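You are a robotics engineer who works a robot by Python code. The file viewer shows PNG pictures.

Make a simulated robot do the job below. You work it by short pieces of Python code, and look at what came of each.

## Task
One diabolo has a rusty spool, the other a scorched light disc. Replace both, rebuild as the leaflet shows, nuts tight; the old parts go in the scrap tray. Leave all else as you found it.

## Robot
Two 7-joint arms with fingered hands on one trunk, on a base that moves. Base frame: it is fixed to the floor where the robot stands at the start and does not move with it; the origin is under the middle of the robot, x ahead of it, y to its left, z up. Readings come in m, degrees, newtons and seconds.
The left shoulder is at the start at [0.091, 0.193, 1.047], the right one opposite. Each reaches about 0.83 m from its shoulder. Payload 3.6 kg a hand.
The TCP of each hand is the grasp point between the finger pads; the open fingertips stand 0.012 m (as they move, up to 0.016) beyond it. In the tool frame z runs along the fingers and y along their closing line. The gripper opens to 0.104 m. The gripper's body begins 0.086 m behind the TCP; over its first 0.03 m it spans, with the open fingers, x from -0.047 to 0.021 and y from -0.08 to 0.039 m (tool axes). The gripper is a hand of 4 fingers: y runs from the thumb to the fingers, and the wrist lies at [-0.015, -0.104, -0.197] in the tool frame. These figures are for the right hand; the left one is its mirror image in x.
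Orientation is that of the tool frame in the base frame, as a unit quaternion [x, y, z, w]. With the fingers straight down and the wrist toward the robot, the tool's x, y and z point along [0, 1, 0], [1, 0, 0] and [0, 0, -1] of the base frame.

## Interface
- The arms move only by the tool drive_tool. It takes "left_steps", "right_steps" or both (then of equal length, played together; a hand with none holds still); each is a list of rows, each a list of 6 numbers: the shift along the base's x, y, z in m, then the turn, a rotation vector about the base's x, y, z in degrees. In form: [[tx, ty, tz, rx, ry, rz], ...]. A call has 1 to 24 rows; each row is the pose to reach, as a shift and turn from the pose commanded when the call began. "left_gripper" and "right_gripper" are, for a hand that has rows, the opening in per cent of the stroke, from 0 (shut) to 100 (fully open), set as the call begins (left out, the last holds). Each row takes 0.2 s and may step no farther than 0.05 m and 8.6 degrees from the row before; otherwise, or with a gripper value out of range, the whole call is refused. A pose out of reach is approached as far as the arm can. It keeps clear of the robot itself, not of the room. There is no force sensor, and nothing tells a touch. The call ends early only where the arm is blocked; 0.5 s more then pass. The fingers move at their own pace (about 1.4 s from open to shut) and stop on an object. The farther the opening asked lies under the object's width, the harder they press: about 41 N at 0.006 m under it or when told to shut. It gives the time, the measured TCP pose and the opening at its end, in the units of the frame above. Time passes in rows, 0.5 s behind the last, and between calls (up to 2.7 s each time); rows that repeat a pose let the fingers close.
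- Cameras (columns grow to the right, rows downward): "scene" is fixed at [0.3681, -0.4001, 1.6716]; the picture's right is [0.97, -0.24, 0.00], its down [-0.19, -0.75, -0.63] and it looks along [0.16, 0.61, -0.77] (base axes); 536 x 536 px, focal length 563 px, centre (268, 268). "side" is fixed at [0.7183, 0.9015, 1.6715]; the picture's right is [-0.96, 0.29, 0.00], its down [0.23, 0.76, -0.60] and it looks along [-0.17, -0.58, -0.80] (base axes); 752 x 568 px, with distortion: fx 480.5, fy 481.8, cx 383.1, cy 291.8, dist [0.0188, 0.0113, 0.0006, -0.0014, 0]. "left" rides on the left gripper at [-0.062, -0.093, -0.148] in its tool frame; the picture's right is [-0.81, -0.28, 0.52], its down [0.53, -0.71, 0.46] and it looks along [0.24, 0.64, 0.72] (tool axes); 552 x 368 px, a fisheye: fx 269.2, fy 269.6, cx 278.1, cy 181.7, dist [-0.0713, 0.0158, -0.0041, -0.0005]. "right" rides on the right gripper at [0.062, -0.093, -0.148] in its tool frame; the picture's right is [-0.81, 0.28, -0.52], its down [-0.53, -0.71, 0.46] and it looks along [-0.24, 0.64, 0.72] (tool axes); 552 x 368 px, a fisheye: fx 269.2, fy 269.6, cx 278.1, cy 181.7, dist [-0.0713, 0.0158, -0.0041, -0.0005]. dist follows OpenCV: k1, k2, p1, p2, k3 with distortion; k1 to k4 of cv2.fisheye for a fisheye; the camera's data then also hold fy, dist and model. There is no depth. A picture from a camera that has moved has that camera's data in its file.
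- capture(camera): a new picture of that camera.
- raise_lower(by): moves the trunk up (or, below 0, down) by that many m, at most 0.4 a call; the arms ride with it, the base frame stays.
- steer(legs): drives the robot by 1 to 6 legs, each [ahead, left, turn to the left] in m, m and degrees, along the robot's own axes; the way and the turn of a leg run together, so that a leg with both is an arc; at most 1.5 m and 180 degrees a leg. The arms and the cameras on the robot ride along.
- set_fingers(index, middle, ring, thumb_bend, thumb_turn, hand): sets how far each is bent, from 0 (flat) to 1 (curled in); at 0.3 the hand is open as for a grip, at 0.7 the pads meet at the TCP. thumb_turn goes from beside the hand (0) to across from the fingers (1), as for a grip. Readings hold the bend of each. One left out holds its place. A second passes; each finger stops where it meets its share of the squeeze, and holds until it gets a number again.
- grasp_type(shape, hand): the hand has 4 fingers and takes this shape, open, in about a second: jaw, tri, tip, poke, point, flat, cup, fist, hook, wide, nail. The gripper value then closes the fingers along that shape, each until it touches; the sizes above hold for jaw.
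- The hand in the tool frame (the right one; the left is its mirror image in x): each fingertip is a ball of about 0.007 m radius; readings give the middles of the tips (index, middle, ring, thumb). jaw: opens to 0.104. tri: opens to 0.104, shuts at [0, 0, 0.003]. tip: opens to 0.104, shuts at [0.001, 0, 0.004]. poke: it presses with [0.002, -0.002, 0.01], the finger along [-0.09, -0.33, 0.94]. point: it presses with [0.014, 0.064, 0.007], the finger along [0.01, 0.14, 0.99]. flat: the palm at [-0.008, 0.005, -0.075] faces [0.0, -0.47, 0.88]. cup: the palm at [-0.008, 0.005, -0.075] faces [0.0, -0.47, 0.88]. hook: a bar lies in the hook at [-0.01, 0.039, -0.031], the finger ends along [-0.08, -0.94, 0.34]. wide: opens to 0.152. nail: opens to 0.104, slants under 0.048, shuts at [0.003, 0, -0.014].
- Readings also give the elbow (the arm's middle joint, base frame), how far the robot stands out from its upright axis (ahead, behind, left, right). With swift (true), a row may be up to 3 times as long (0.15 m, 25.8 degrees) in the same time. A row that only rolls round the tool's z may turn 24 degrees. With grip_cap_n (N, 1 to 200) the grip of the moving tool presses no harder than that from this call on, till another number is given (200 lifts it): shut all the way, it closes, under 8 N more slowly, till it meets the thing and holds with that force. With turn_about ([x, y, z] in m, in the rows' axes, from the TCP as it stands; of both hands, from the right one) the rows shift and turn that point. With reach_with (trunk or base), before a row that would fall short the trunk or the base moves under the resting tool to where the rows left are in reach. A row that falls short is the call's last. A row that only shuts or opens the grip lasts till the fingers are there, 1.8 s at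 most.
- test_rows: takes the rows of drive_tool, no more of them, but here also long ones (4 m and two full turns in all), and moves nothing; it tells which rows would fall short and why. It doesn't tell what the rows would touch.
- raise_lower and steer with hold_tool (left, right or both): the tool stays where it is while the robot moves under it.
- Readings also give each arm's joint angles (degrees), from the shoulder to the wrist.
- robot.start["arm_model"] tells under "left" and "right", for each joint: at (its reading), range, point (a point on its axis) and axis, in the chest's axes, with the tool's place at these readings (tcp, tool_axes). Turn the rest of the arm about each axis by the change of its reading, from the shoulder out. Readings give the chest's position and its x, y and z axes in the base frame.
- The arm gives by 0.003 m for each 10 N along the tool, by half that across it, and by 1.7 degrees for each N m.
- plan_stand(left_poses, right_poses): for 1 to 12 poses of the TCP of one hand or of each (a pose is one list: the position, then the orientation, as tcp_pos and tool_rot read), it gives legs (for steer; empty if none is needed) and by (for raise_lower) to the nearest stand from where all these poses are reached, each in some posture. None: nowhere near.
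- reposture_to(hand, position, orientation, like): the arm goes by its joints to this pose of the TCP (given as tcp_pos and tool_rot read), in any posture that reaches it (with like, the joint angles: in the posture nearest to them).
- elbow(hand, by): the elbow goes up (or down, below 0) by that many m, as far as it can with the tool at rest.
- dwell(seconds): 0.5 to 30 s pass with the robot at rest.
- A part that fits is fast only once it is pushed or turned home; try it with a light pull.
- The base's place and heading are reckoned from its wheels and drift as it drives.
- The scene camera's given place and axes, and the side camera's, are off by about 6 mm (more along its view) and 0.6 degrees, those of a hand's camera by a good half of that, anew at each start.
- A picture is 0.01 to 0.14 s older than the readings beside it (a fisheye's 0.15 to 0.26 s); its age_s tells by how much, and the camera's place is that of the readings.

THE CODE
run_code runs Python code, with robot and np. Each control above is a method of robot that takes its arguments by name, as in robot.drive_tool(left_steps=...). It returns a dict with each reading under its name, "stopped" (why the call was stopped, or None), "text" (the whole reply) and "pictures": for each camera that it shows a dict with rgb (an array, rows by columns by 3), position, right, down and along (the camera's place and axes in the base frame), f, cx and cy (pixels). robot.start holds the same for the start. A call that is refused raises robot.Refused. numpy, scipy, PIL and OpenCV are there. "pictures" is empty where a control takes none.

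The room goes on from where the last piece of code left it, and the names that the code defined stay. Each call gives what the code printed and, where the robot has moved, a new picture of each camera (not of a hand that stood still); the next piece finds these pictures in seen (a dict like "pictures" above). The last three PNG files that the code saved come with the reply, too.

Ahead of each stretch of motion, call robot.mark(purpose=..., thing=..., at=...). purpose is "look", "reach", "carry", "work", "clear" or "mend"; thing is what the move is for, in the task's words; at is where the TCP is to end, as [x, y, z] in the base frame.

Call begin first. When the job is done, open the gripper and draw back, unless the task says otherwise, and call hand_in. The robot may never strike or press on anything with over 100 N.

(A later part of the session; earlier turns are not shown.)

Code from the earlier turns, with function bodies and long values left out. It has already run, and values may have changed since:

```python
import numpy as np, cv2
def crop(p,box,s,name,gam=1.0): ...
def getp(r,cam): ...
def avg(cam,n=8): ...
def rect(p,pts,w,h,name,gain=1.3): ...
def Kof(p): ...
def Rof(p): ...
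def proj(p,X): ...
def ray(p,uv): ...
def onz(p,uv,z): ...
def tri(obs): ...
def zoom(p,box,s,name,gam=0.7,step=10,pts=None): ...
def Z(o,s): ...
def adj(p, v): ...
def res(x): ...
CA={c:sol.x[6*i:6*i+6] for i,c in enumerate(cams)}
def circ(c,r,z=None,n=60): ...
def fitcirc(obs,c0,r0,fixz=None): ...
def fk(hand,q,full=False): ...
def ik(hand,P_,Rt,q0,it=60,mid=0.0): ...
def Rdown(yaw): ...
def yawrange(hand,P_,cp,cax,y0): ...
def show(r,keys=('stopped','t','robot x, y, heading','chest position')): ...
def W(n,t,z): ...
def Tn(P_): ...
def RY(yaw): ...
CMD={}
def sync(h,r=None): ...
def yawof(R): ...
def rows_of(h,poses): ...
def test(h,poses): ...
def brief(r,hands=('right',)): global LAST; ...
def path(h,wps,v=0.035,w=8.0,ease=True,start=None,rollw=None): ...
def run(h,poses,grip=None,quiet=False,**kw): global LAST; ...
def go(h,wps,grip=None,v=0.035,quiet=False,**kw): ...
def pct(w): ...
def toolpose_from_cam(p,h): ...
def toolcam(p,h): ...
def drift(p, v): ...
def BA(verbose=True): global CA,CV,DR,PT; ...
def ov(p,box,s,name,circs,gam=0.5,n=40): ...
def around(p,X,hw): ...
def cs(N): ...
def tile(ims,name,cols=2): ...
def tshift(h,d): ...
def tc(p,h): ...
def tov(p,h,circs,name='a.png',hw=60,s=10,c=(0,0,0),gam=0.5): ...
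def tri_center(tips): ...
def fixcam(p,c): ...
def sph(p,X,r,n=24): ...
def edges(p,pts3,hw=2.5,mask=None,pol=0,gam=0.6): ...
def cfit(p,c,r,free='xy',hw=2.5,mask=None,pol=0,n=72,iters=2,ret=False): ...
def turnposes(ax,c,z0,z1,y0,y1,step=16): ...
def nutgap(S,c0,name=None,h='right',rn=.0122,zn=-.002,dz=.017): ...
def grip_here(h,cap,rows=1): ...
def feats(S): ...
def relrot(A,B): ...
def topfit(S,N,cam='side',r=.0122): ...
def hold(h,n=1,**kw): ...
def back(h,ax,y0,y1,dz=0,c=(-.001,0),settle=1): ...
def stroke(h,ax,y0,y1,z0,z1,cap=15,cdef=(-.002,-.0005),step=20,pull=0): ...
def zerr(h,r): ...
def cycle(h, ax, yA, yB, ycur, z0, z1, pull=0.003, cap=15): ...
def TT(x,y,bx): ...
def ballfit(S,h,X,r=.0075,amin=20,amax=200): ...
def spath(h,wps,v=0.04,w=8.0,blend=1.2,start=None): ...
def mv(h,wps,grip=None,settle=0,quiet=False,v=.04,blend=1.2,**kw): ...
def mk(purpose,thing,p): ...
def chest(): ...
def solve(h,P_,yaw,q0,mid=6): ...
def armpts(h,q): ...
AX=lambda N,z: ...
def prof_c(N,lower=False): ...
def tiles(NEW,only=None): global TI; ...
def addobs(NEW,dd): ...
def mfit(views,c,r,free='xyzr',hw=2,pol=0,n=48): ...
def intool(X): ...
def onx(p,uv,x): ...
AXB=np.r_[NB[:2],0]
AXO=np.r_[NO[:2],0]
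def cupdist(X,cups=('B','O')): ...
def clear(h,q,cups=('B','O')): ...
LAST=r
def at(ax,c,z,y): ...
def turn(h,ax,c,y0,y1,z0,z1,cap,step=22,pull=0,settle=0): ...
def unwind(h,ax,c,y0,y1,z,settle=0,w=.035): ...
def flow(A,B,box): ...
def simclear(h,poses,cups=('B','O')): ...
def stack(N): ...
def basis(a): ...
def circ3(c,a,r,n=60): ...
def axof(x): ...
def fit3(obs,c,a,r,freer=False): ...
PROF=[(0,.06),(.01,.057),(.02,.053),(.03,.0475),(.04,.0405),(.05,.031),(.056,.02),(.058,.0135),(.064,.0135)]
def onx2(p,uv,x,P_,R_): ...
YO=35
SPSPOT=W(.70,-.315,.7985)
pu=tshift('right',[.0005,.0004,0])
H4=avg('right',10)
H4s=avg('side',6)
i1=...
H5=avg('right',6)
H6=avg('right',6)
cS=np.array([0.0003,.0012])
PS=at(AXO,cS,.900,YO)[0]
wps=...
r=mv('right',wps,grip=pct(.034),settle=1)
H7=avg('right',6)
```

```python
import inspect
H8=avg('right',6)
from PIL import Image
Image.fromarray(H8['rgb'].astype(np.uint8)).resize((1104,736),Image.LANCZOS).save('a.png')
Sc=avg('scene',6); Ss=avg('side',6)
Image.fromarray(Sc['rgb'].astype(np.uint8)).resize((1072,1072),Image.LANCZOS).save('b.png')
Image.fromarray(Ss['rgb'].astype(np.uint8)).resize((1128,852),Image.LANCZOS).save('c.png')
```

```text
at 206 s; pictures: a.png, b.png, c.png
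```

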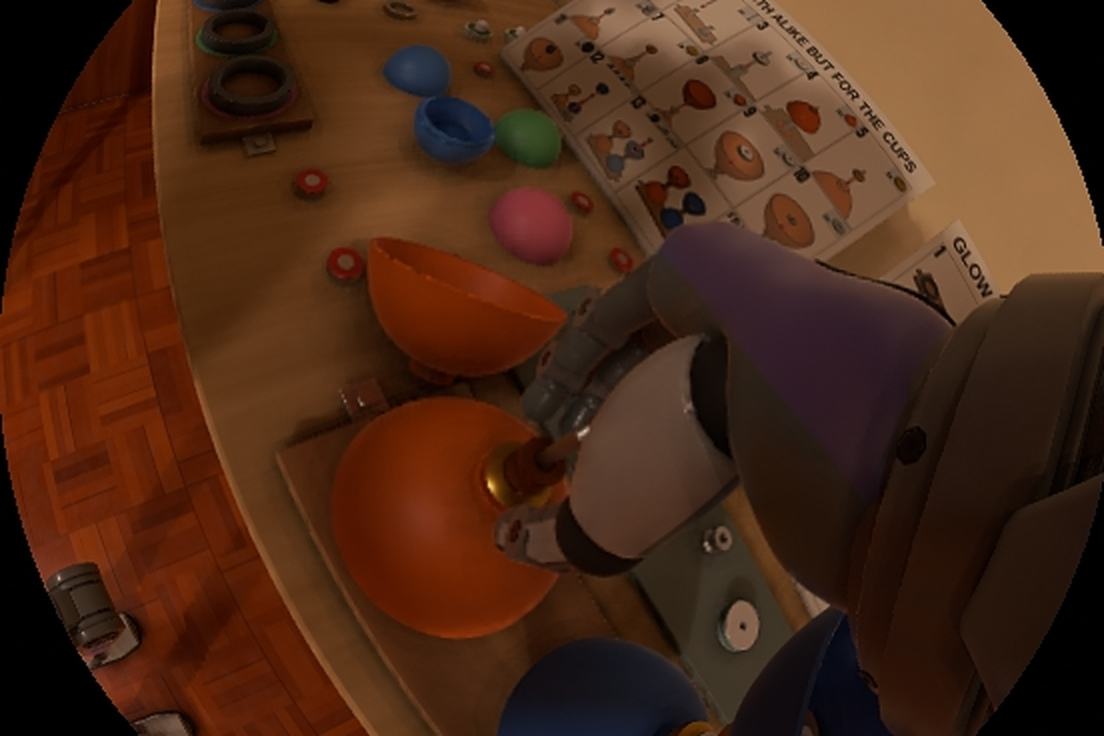

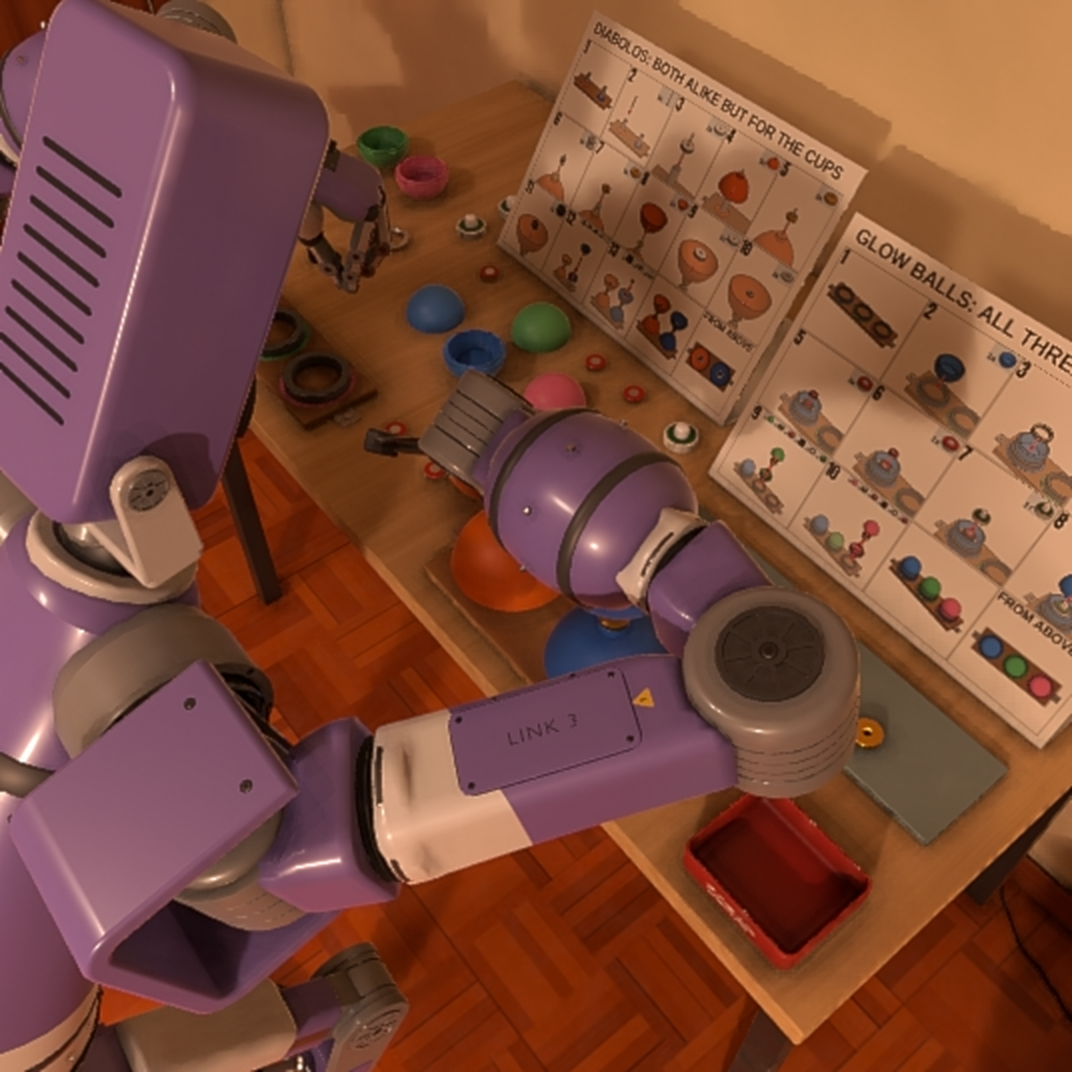

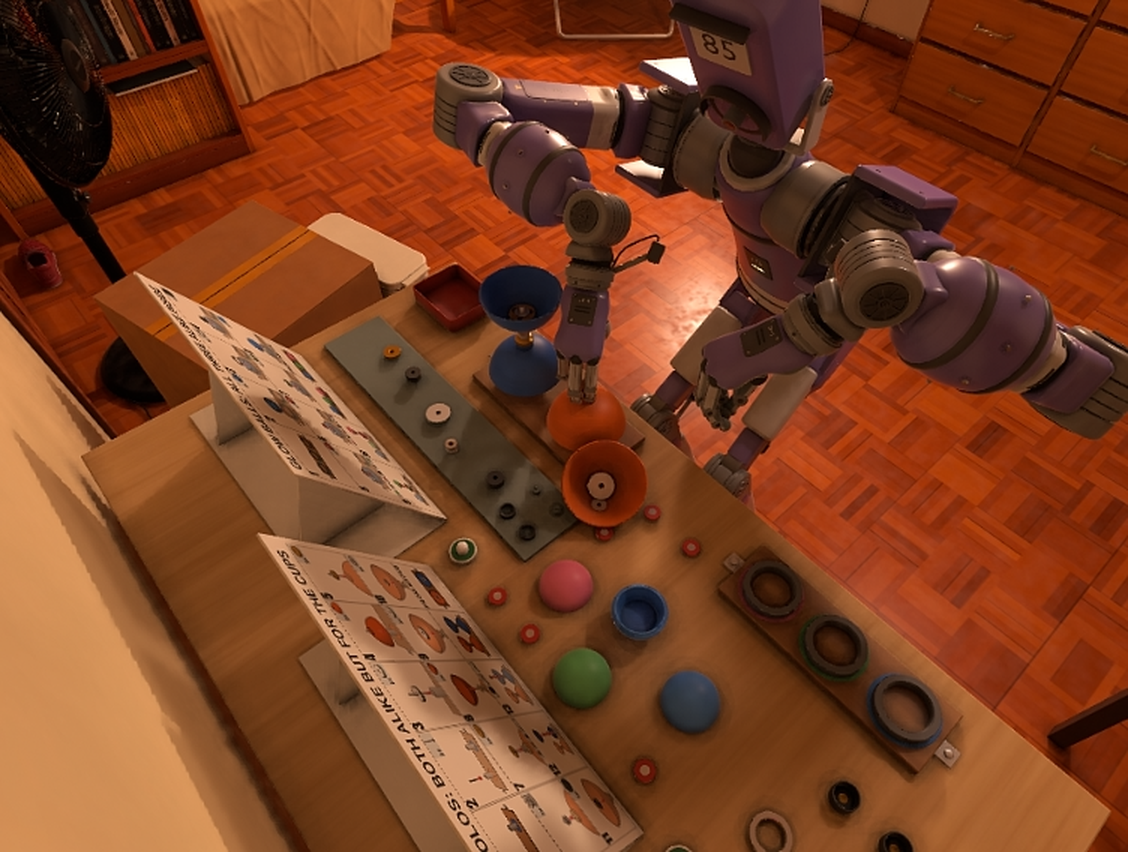

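```python
print(PROF, AXO, Tn(AXO), AXB, Tn(AXB), YO, PS)
tips=np.array(LAST['right_fingertips'])
q=tc(H8,'right')
c1=tov(H8,'right',[circ([0,0,0],.009),circ([0,0,0.015],.009),circ([0,0,0.015],.0138)]+[sph(q,tips[i],.007) for i in (0,1,3)],name='a.png',hw=50,s=10)
```

```text
[(0, 0.06), (0.01, 0.057), (0.02, 0.053), (0.03, 0.0475), (0.04, 0.0405), (0.05, 0.031), (0.056, 0.02), (0.058, 0.0135), (0.064, 0.0135)] [0.5066 0.2574 0.    ] [0.5678 0.0232 0.    ] [0.5658 0.1261 0.    ] [ 0.5669 -0.1209  0.    ] 35 [0.5062 0.2562 0.9   ]
at 206 s; pictures: a.png
```

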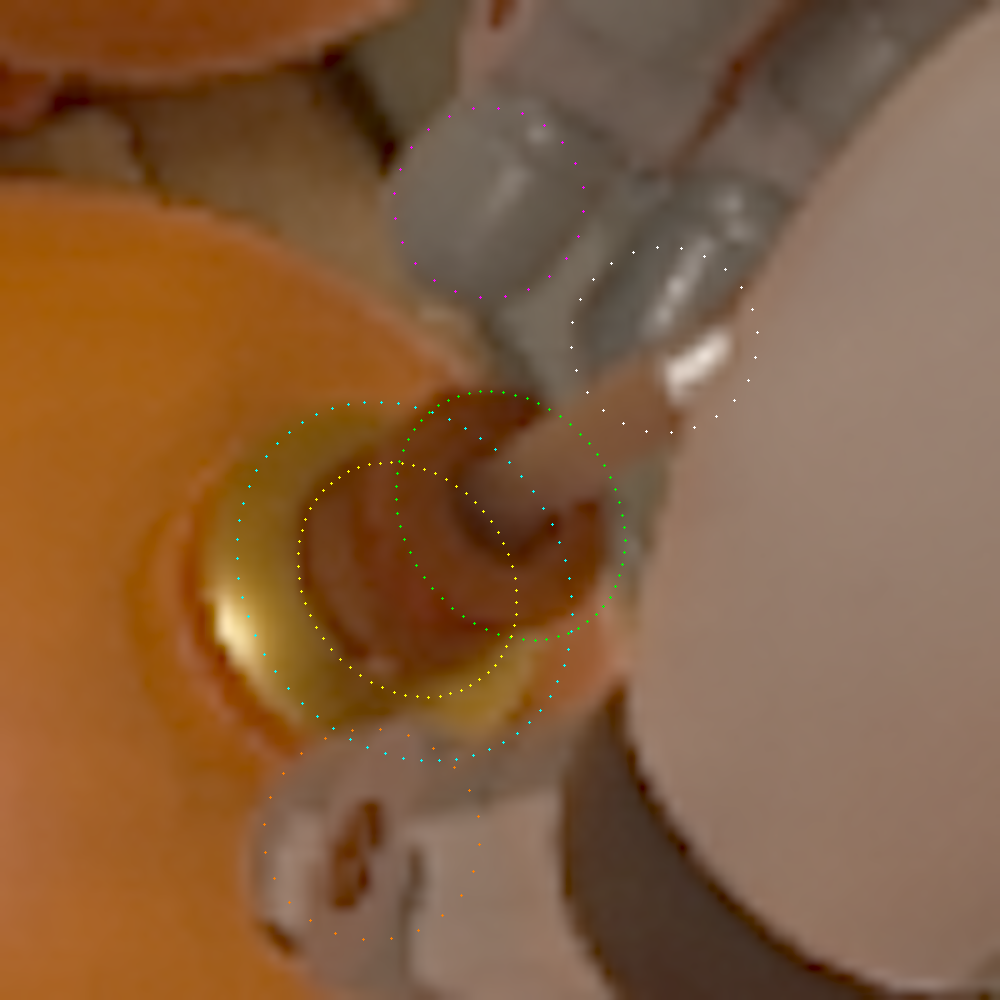

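```python
h='right'
mk('reach','rusty spool',CMD[h][0])
r=hold(h,1,grip=0,grip_cap_n=10); brief(r); print(tri_center(r['right_fingertips']),zerr(h,r))
H9=avg('right',4)
tips=np.array(LAST['right_fingertips'])
q=tc(H9,'right')
c1=tov(H9,'right',[circ([0,0,0],.009),circ([0,0,0.015],.009),circ([0,0,0.015],.0138)]+[sph(q,tips[i],.007) for i in (0,1,3)],name='a.png',hw=50,s=10)
```

```text
t=207.7 stopped=None
 right: T=[0.565  0.0211 0.9021] yaw=35.1 err(mm,T)=[-2.  -1.1  2.1] roterr=[-0.13 -0.34  0.13] w=0.0077 q=[139.6, 33.3, -96.4, 128.6, 66.3, -66.6, 67.7] elbow=[ 0.4787 -0.34    1.1243]
   tips=[[0.0088, 0.01, 0.0046], [-0.0084, 0.0097, 0.0037], [-0.0248, -0.0068, -0.0563], [-0.0005, -0.0127, 0.0034]] bend=[0.68, 0.68, 0.95, 0.66, 1.0]
(array([0.0004, 0.0002]), np.float64(0.01292851317676739)) (np.float64(2.1), np.float64(1.4))
at 208 s; pictures: scene, right, side, a.png
```

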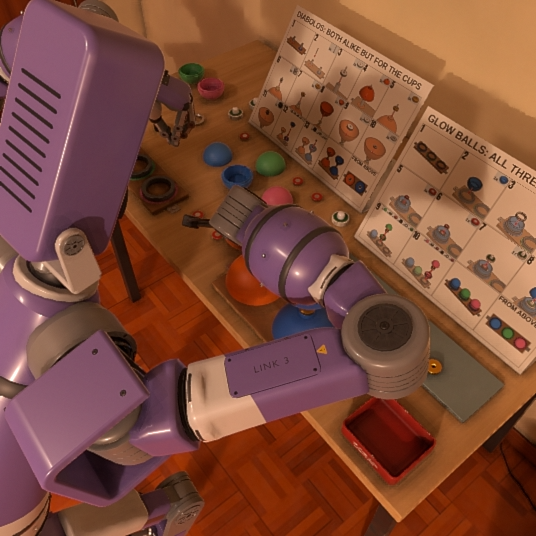

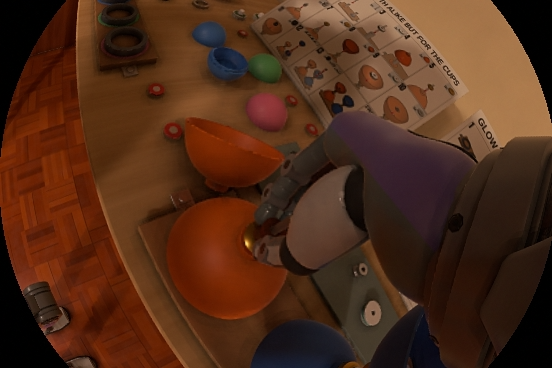

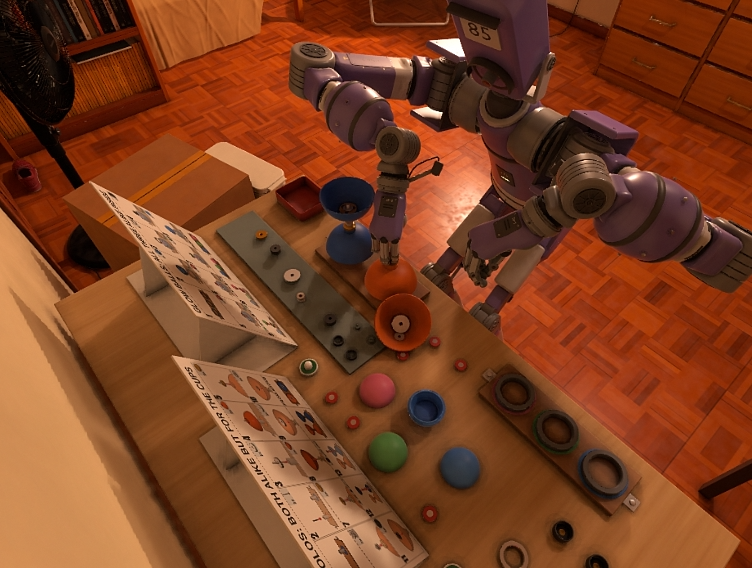

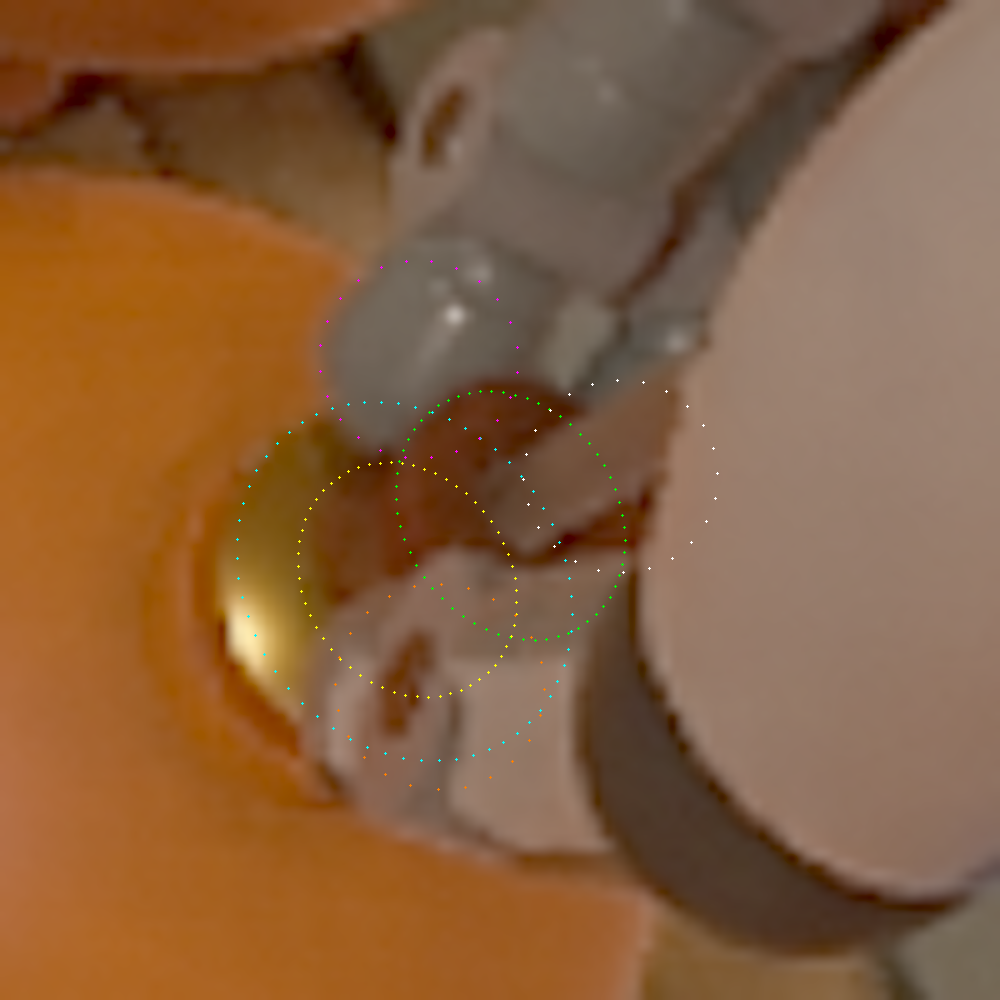

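```python
h='right'
mk('carry','rusty spool',np.r_[PS[:2],1.012])
r=run(h,[(np.r_[PS[:2],z],RY(YO)) for z in (.903,.909,.917,.922,.922)]); print(tri_center(r['right_fingertips']),zerr(h,r))
H10=avg('right',4)
tips=np.array(LAST['right_fingertips'])
q=tc(H10,'right')
c1=tov(H10,'right',[circ([0,0,0],.009),circ([0,0,0.015],.009),circ([0,0,0.037],.0138)]+[sph(q,tips[i],.007) for i in (0,1,3)],name='a.png',hw=50,s=10)
```

```text
t=209.0 stopped=None
 right: T=[0.5665 0.0222 0.9231] yaw=35.1 err(mm,T)=[-0.5 -0.   1.1] roterr=[-0.04 -0.41  0.13] w=0.0058 q=[141.6, 33.4, -94.1, 127.9, 70.4, -67.7, 66.0] elbow=[ 0.4769 -0.3404  1.1333]
   tips=[[0.008, 0.0099, 0.004], [-0.0084, 0.0098, 0.0038], [-0.0248, -0.0048, -0.0665], [-0.0004, -0.0106, 0.0029]] bend=[0.68, 0.68, 1.0, 0.67, 1.0]
(array([-0.0001,  0.0013]), np.float64(0.011870263378577536)) (np.float64(1.1), np.float64(0.5))
at 209 s; pictures: scene, right, side, a.png
```

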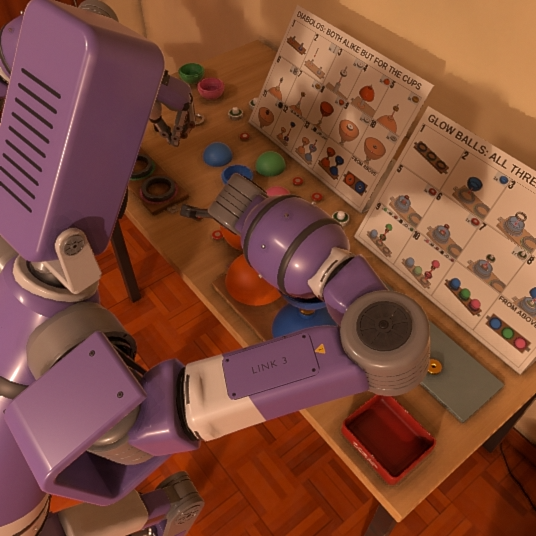

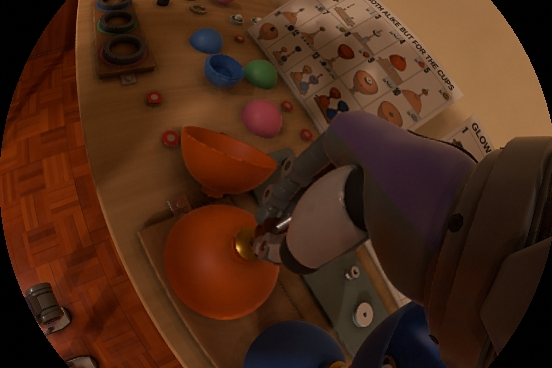

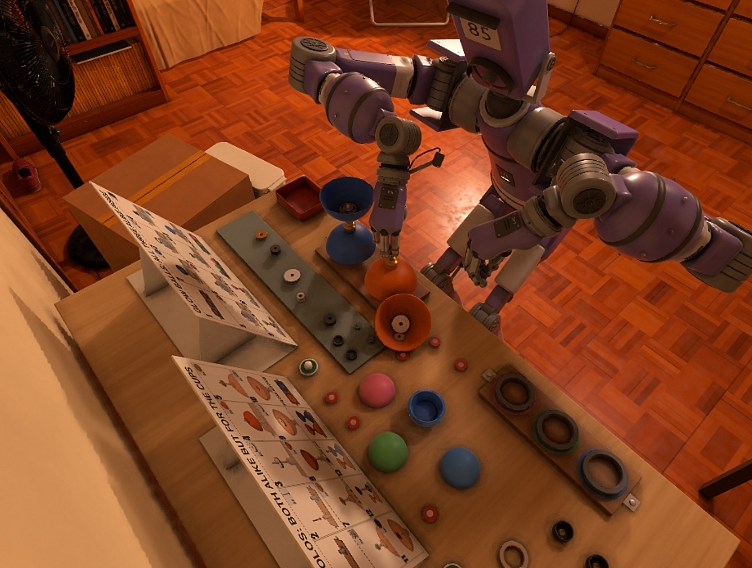

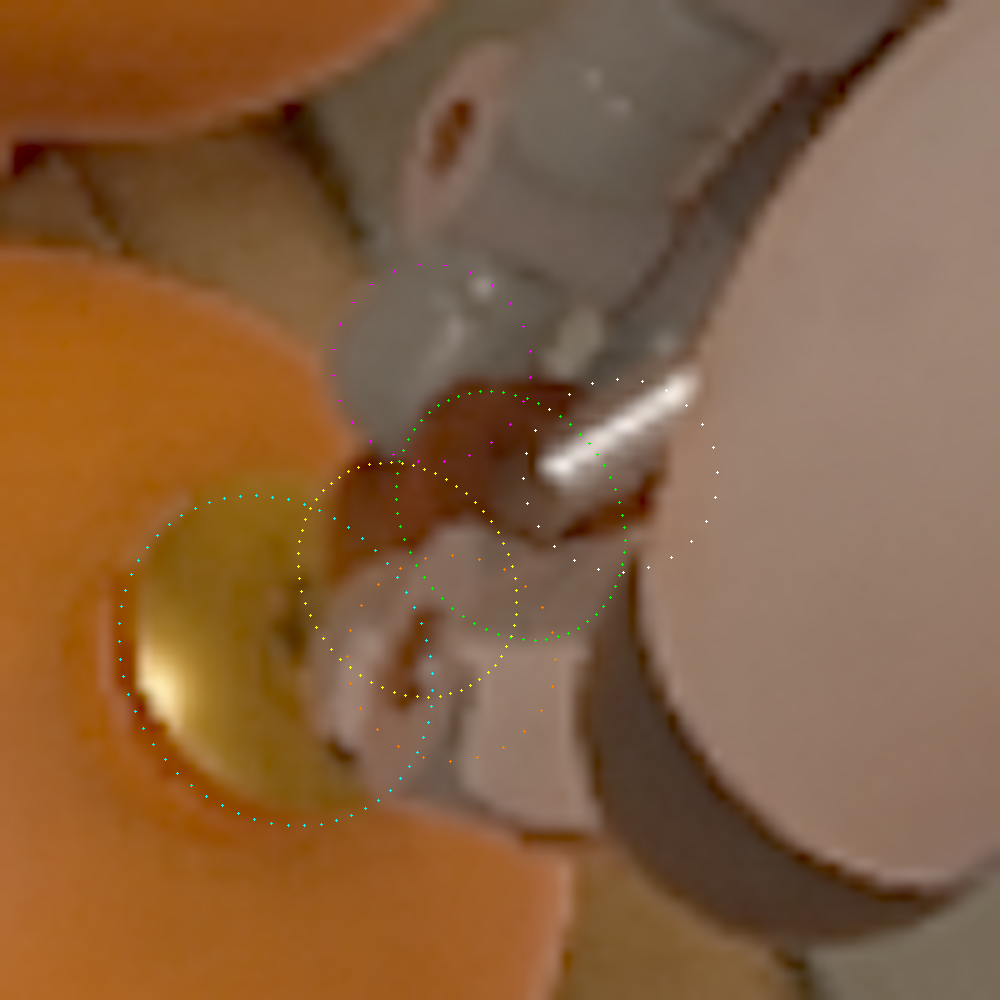

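```python
Sc=fixcam(avg('scene',4),'scene'); Ss=fixcam(avg('side',4),'side')
zoom(Sc,(330,385,450,495),8,'a.png')
zoom(Ss,(265,165,335,230),12,'b.png')
for yaw in (35,50,70):
    ps=spath('right',[(np.r_[PS[:2],.98],YO,.025),(np.r_[PS[:2],1.015],YO),(W(.55,-.25,1.015),yaw),(W(.545,-.345,.95),yaw),(W(.545,-.345,.803),yaw)])
    print(yaw,len(ps),simclear('right',ps,('B',)))
    print(test('right',ps[:24])[:300])
```

```text
35 18 ({'fore': 0.09, 'up': 0.173, 'cam': 0.138, 'hand': 0.053}, array([106.,  97., -84., 121.,  96., -42., -17.]), array([ 0.2 , -0.5 ,  1.06]))
every row is in reach
right fingertips at the last pose, as now bent (base frame): [[0.637, -0.075, 0.799], [0.65, -0.084, 0.799], [0.658, -0.105, 0.869], [0.633, -0.097, 0.8]]
50 18 ({'fore': 0.09, 'up': 0.173, 'cam': 0.138, 'hand': 0.053}, array([104.,  94., -81., 114., 111., -48., -41.]), array([ 0.21, -0.5 ,  1.06]))
every row is in reach
right fingertips at the last pose, as now bent (base frame): [[0.634, -0.076, 0.799], [0.649, -0.081, 0.799], [0.662, -0.099, 0.869], [0.636, -0.098, 0.8]]
70 18 ({'fore': 0.09, 'up': 0.173, 'cam': 0.138, 'hand': 0.053}, array([101.,  89., -76., 105., 120., -61., -65.]), array([ 0.24, -0.5 ,  1.05]))
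every row is in reach
right fingertips at the last pose, as now bent (base frame): [[0.63, -0.078, 0.799], [0.646, -0.078, 0.799], [0.664, -0.091, 0.869], [0.64, -0.099, 0.8]]
at 209 s; pictures: scene, side, a.png, b.png
```

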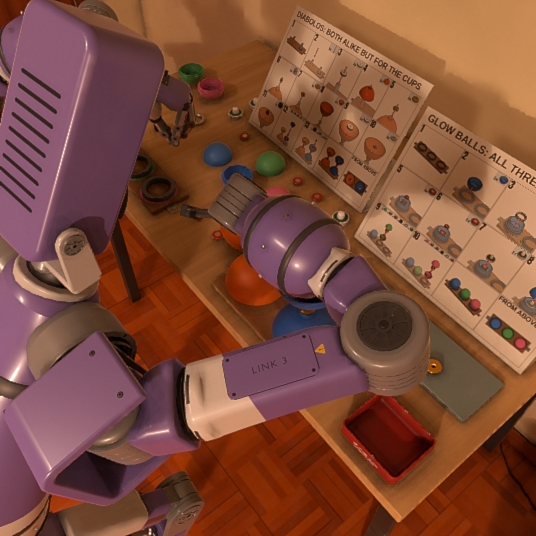

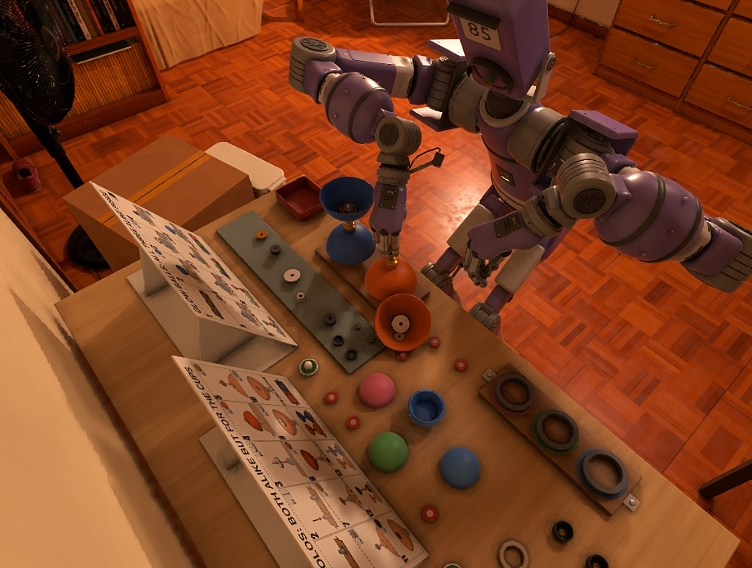

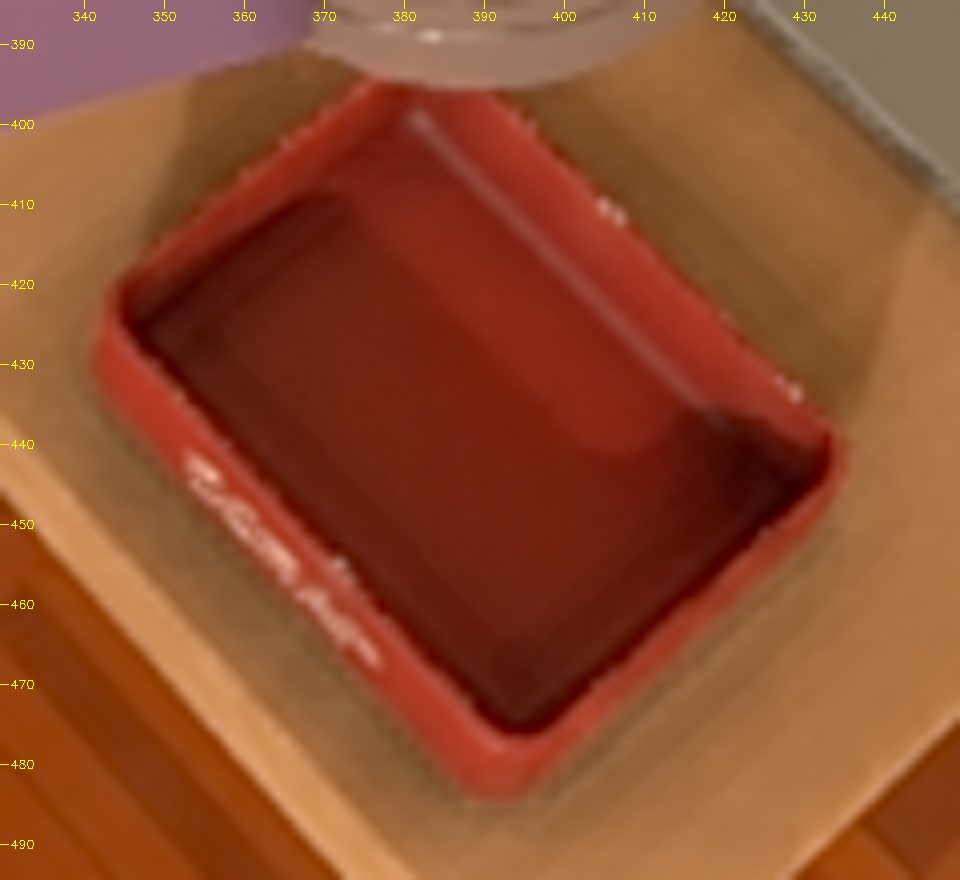

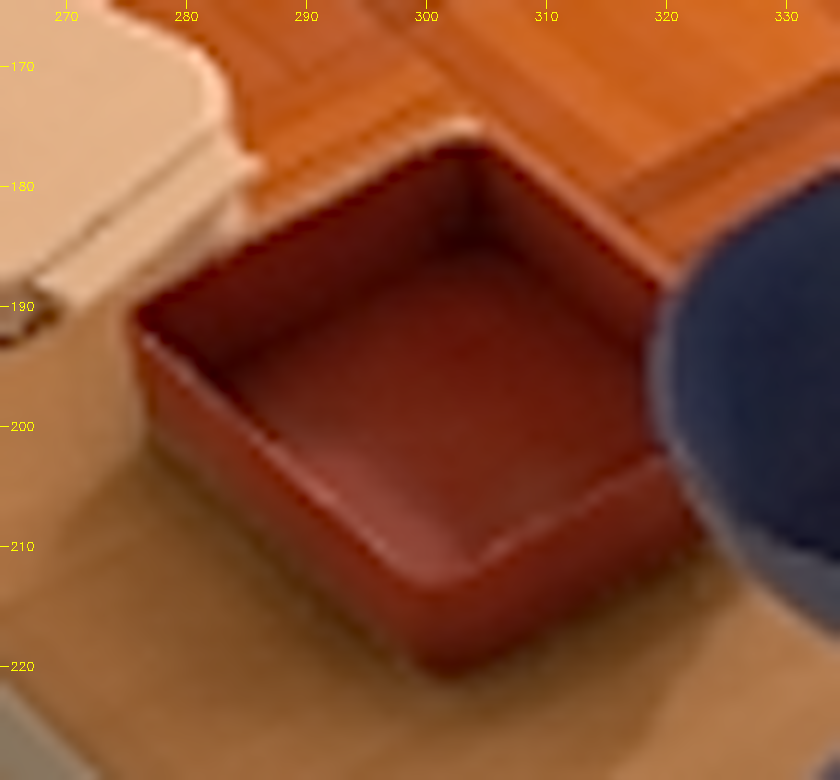

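```python
for a,b in [((393.5,477.5),(303,175.3)),((434,442),(276,190.5))]:
    X=tri([(Sc,a),(Ss,b)]); print(X if not isinstance(X,tuple) else (Tn(X[0]),X[1:]))
for z in (.814,.82):
    print(z,[Tn(onz(Sc,u,z)) for u in [(393.5,477.5),(434,442),(343.5,422)]],Tn(onz(Ss,(300,213),z)))
```

```text
(array([ 0.4992, -0.4052,  0.8122]), ([array([ 1. , -0.1]), array([0.6, 0.1])],))
(array([ 0.589 , -0.4055,  0.8107]), ([array([-0.1, -0. ]), array([-0., -0.])],))
0.814 [array([ 0.4973, -0.4045,  0.814 ]), array([ 0.5875, -0.406 ,  0.814 ]), array([ 0.4995, -0.2931,  0.814 ])] [ 0.593  -0.2912  0.814 ]
0.82 [array([ 0.495 , -0.4053,  0.82  ]), array([ 0.5846, -0.4068,  0.82  ]), array([ 0.4972, -0.2947,  0.82  ])] [ 0.5961 -0.2855  0.82  ]
at 209 s; pictures: none, as the robot has not moved
```

```python
h='right'
PT1=W(.554,-.329,.801)
mk('carry','rusty spool',PT1)
ps=spath(h,[(np.r_[PS[:2],.985],YO,.022),(np.r_[PS[:2],1.018],YO),(W(.556,-.23,1.018),50),(W(.554,-.329,.93),50),(W(.554,-.329,.83),50),(PT1,50,.02)])
ps+=[ps[-1]]
print(len(ps),simclear(h,ps,('B',)))
r=run(h,ps); print(tri_center(r['right_fingertips']),zerr(h,r))
```

```text
20 ({'fore': 0.089, 'up': 0.173, 'cam': 0.137, 'hand': 0.052}, array([102.,  92., -79., 115., 107., -47., -37.]), array([ 0.23, -0.5 ,  1.06]))
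t=213.2 stopped=None
 right: T=[ 0.5529 -0.3281  0.8013] yaw=49.8 err(mm,T)=[-1.1  0.9  0.3] roterr=[-0.04  0.16 -0.23] w=0.006 q=[115.4, 92.0, -92.0, 115.3, 106.6, -47.6, -36.3] elbow=[ 0.2282 -0.503   1.0533]
   tips=[[0.008, 0.0099, 0.004], [-0.0084, 0.0098, 0.0038], [-0.0255, -0.0038, -0.0669], [-0.0004, -0.0106, 0.0029]] bend=[0.68, 0.68, 1.0, 0.67, 1.0]
(array([-0.0001,  0.0013]), np.float64(0.011870263378577536)) (np.float64(0.3), np.float64(-0.3))
at 214 s; pictures: scene, right, side
```

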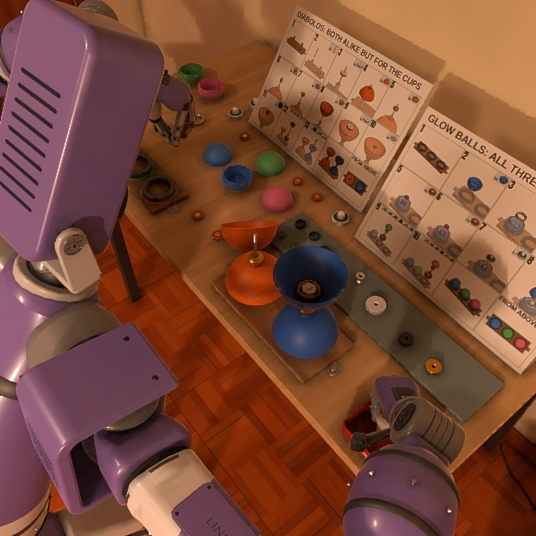

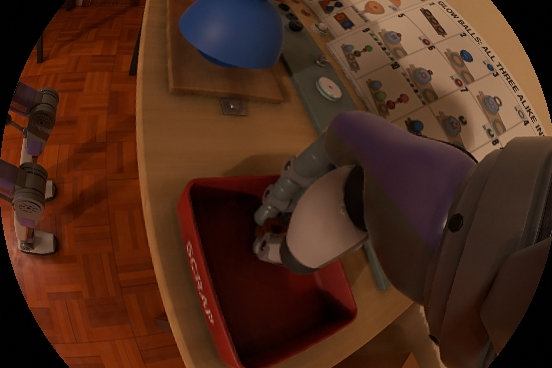

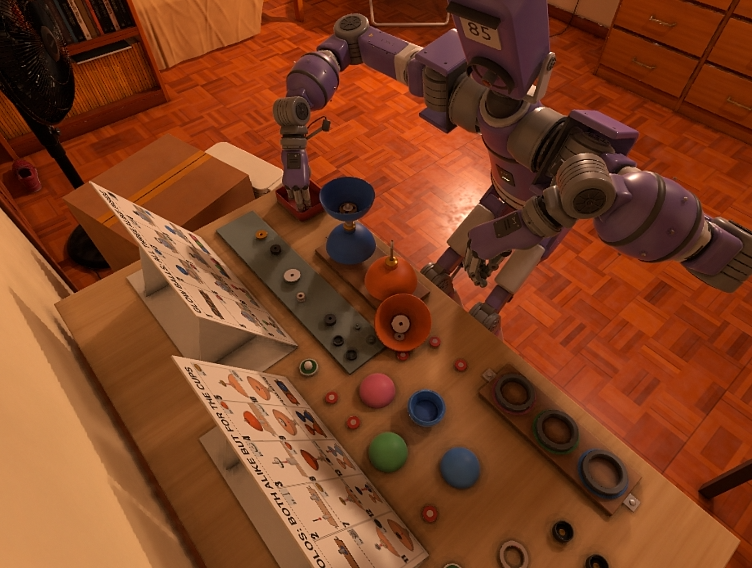

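```python
Sc=fixcam(avg('scene',8),'scene'); Ss=fixcam(avg('side',8),'side')
NS=W(.741,-.0886,.801)
a=ov(Sc,around(Sc,NS,16),16,None,[circ(NS,.009),circ(NS-[0,0,.015],.009)])
b=ov(Ss,around(Ss,NS,16),16,None,[circ(NS,.009),circ(NS-[0,0,.015],.009)])
AT=AX(AXO,.9465)
c=ov(Sc,around(Sc,AX(AXO,.91),24),11,None,[circ(AT,.003),circ(AX(AXO,.882),.0138)])
d=ov(Ss,around(Ss,AX(AXO,.91),24),11,None,[circ(AT,.003),circ(AX(AXO,.882),.0138)])
tile([a,b,c,d],'a.png')
h='right'
for yaw in (60,75,90,105):
    ps=spath(h,[(W(.554,-.329,.87),50),(W(.70,-.27,.90),yaw),(W(.741,-.12,.87),yaw),(W(.741,-.0886,.84),yaw),(W(.741,-.0886,.8),yaw)])
    print(yaw,len(ps),simclear(h,ps,('B',)),test(h,ps)[:100])
```

```text
60 13 ({'fore': 0.01, 'up': 0.141, 'cam': -0.004, 'hand': 0.051}, array([111.,  37., -79.,  81.,  92., -56., -22.]), array([ 0.47, -0.36,  1.  ])) every row is in reach
right fingertips at the last pose, as now bent (base frame): [[0.702, 0.237, 0
75 13 ({'fore': 0.02, 'up': 0.122, 'cam': 0.018, 'hand': 0.07}, array([111.,  33., -77.,  71., 102., -63., -45.]), array([ 0.48, -0.34,  1.  ])) every row is in reach
right fingertips at the last pose, as now bent (base frame): [[0.7, 0.234, 0.7
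90 14 ({'fore': 0.02, 'up': 0.093, 'cam': 0.046, 'hand': 0.083}, array([111.,  28., -75.,  60., 108., -74., -64.]), array([ 0.49, -0.31,  1.  ])) every row is in reach
right fingertips at the last pose, as now bent (base frame): [[0.699, 0.231, 0
105 16 ({'fore': 0.016, 'up': 0.054, 'cam': 0.075, 'hand': 0.081}, array([113.,  20., -75.,  46., 111., -85., -83.]), array([ 0.51, -0.27,  1.  ])) every row is in reach
right fingertips at the last pose, as now bent (base frame): [[0.698, 0.228, 0
at 216 s; pictures: scene, side, a.png
```

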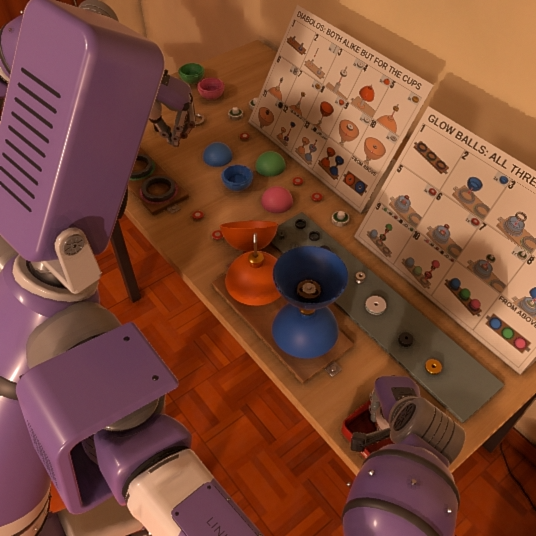

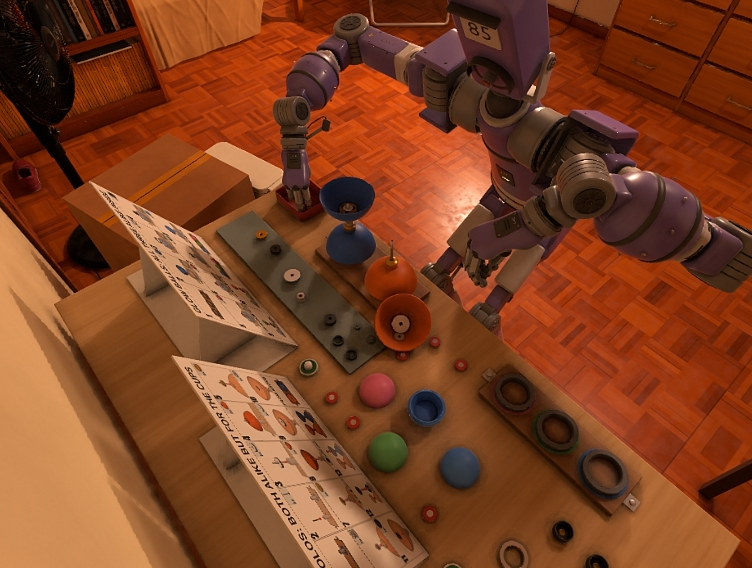

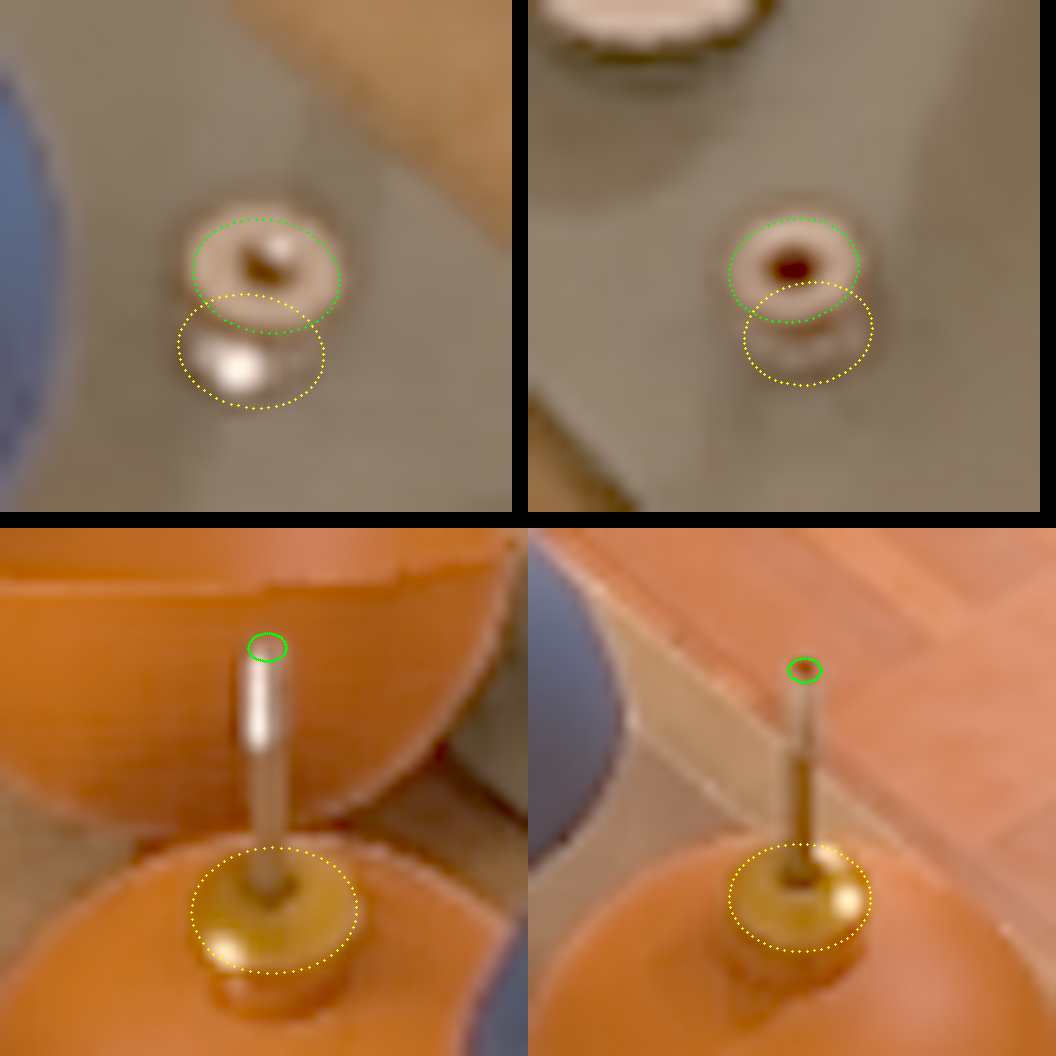

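```python
h='right'; YS=85
mk('clear','rusty spool',W(.554,-.329,.85))
r=run(h,[CMD[h]]+[(W(.554,-.329,z),RY(50)) for z in (.803,.82)],grip=pct(.024),quiet=True)
print(r['right_gripper_width'])
mk('reach','new spool',np.r_[NS[:2],.80])
ps=spath(h,[(W(.554,-.329,.86),50),(W(.70,-.27,.90),YS-5),(W(.738,-.13,.875),YS),(np.r_[NS[:2],.845],YS)],blend=.9)
ps+=[ps[-1]]
print(len(ps),simclear(h,ps,('B',)))
r=run(h,ps,grip=pct(.032)); print(clear(h,r['right_joint angles'],('B',)))
```

```text
0.0237
12 ({'fore': 0.037, 'up': 0.11, 'cam': 0.039, 'hand': 0.084}, array([116.,  30., -75.,  65., 108., -73., -55.]), array([ 0.49, -0.33,  1.02]))
t=221.0 stopped=None
 right: T=[ 0.7403 -0.0881  0.8459] yaw=85.0 err(mm,T)=[-0.7  0.5  0.9] roterr=[ 0.03  0.11 -0.02] w=0.0309 q=[120.8, 31.6, -84.7, 66.2, 115.6, -68.9, -56.3] elbow=[ 0.4922 -0.3336  1.0379]
   tips=[[0.0079, 0.0225, 0.0036], [-0.0091, 0.0234, 0.0037], [-0.0247, -0.0069, -0.0565], [-0.0003, -0.0236, 0.003]] bend=[0.58, 0.58, 0.95, 0.58, 1.0]
{'fore': np.float64(0.042), 'up': np.float64(0.119), 'cam': np.float64(0.037), 'hand': np.float64(0.082), 'elb': array([ 0.49, -0.33,  1.04])}
at 221 s; pictures: scene, right, side
```

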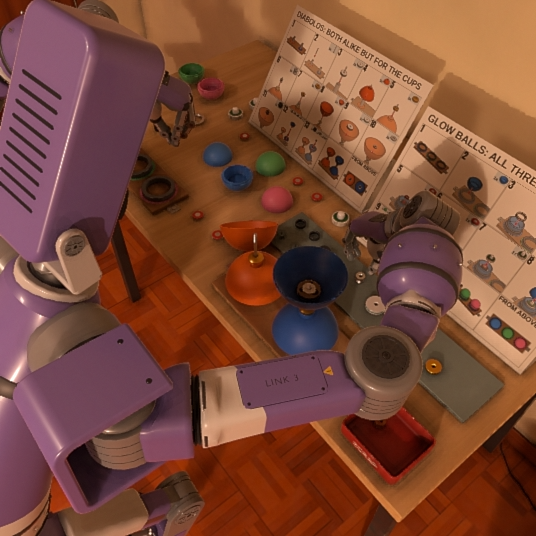

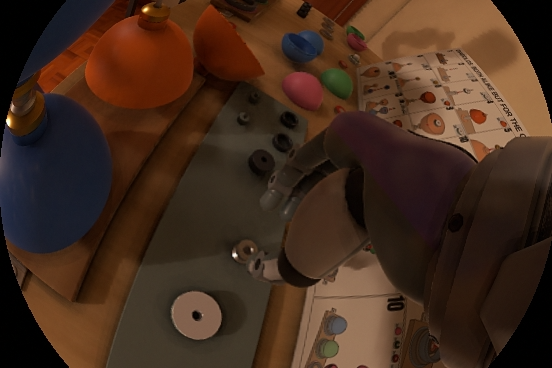

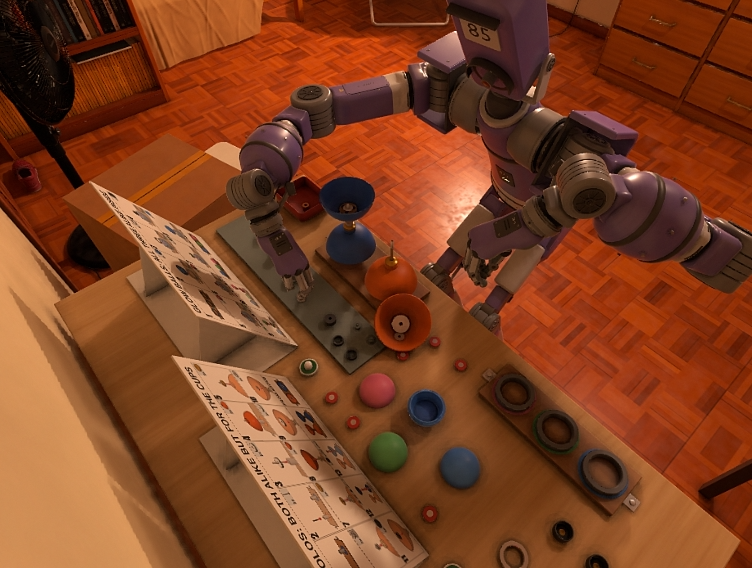

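```python
h='right'
N1=avg('right',6); q=tc(N1,h)
dz=CMD[h][0][2]-.8015
a=tov(N1,h,[circ([0,0,dz],.0095),circ([0,0,dz],.004),circ([0,0,dz+.015],.0095)],name=None,hw=25,s=20,c=(0,0,dz),gam=.7)
p=adj(N1,CA[h]); ND=W(.7186,-.1539,.796)
b=ov(p,around(p,ND,36),14,None,[circ(ND,.02),circ(ND,.004),circ(ND-[0,0,.01],.02)],gam=.7)
tile([a,b],'a.png')
print(simclear(h,[(np.r_[NS[:2],z],RY(YS)) for z in (.83,.815,.80)],('B',)))
Sc=fixcam(avg('scene',4),'scene');zoom(Sc,(330,385,450,495),8,'b.png')
```

```text
({'fore': 0.023, 'up': 0.107, 'cam': 0.036, 'hand': 0.082}, array([115.,  30., -82.,  64., 112., -67., -59.]), array([ 0.49, -0.33,  1.01]))
at 221 s; pictures: b.png
```

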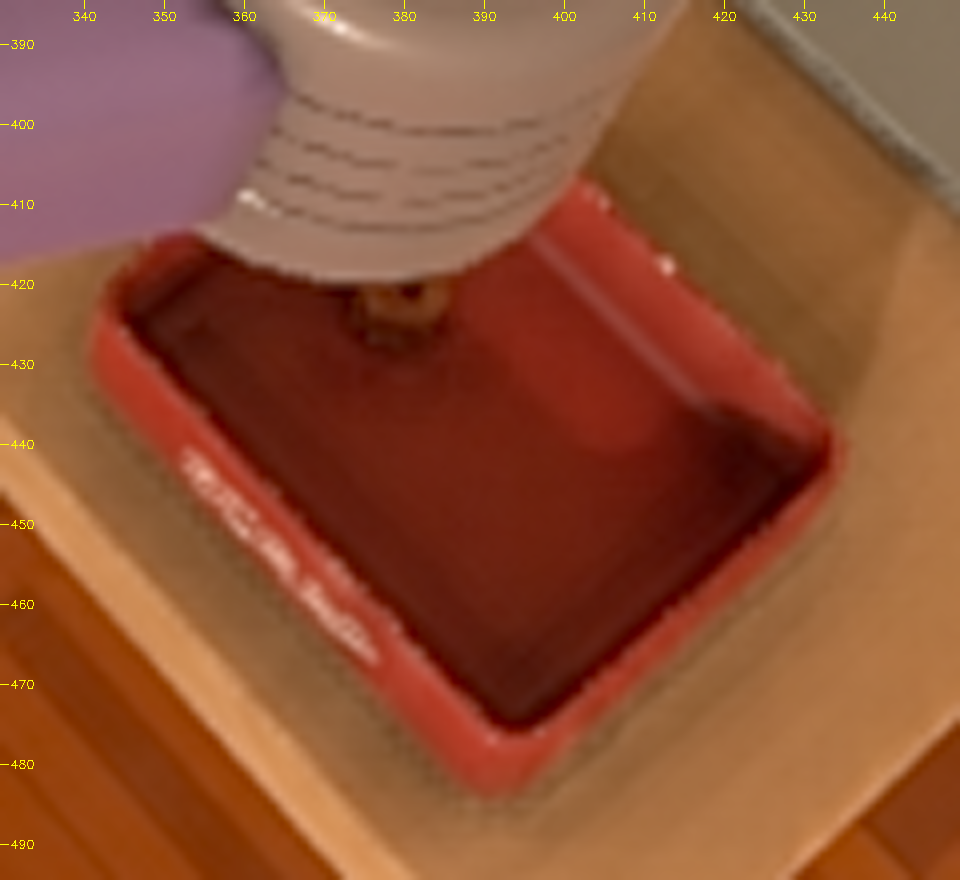

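```python
a=tov(N1,h,[circ([0,0,dz],.0095),circ([0,0,dz],.004),circ([0,0,dz+.015],.0095)],name='a.png',hw=25,s=16,c=(0,0,dz),gam=.7)
b=ov(p,around(p,ND,36),11,'b.png',[circ(ND,.02),circ(ND,.004),circ(ND-[0,0,.01],.02)],gam=.7)
```

```text
at 221 s; pictures: a.png, b.png
```

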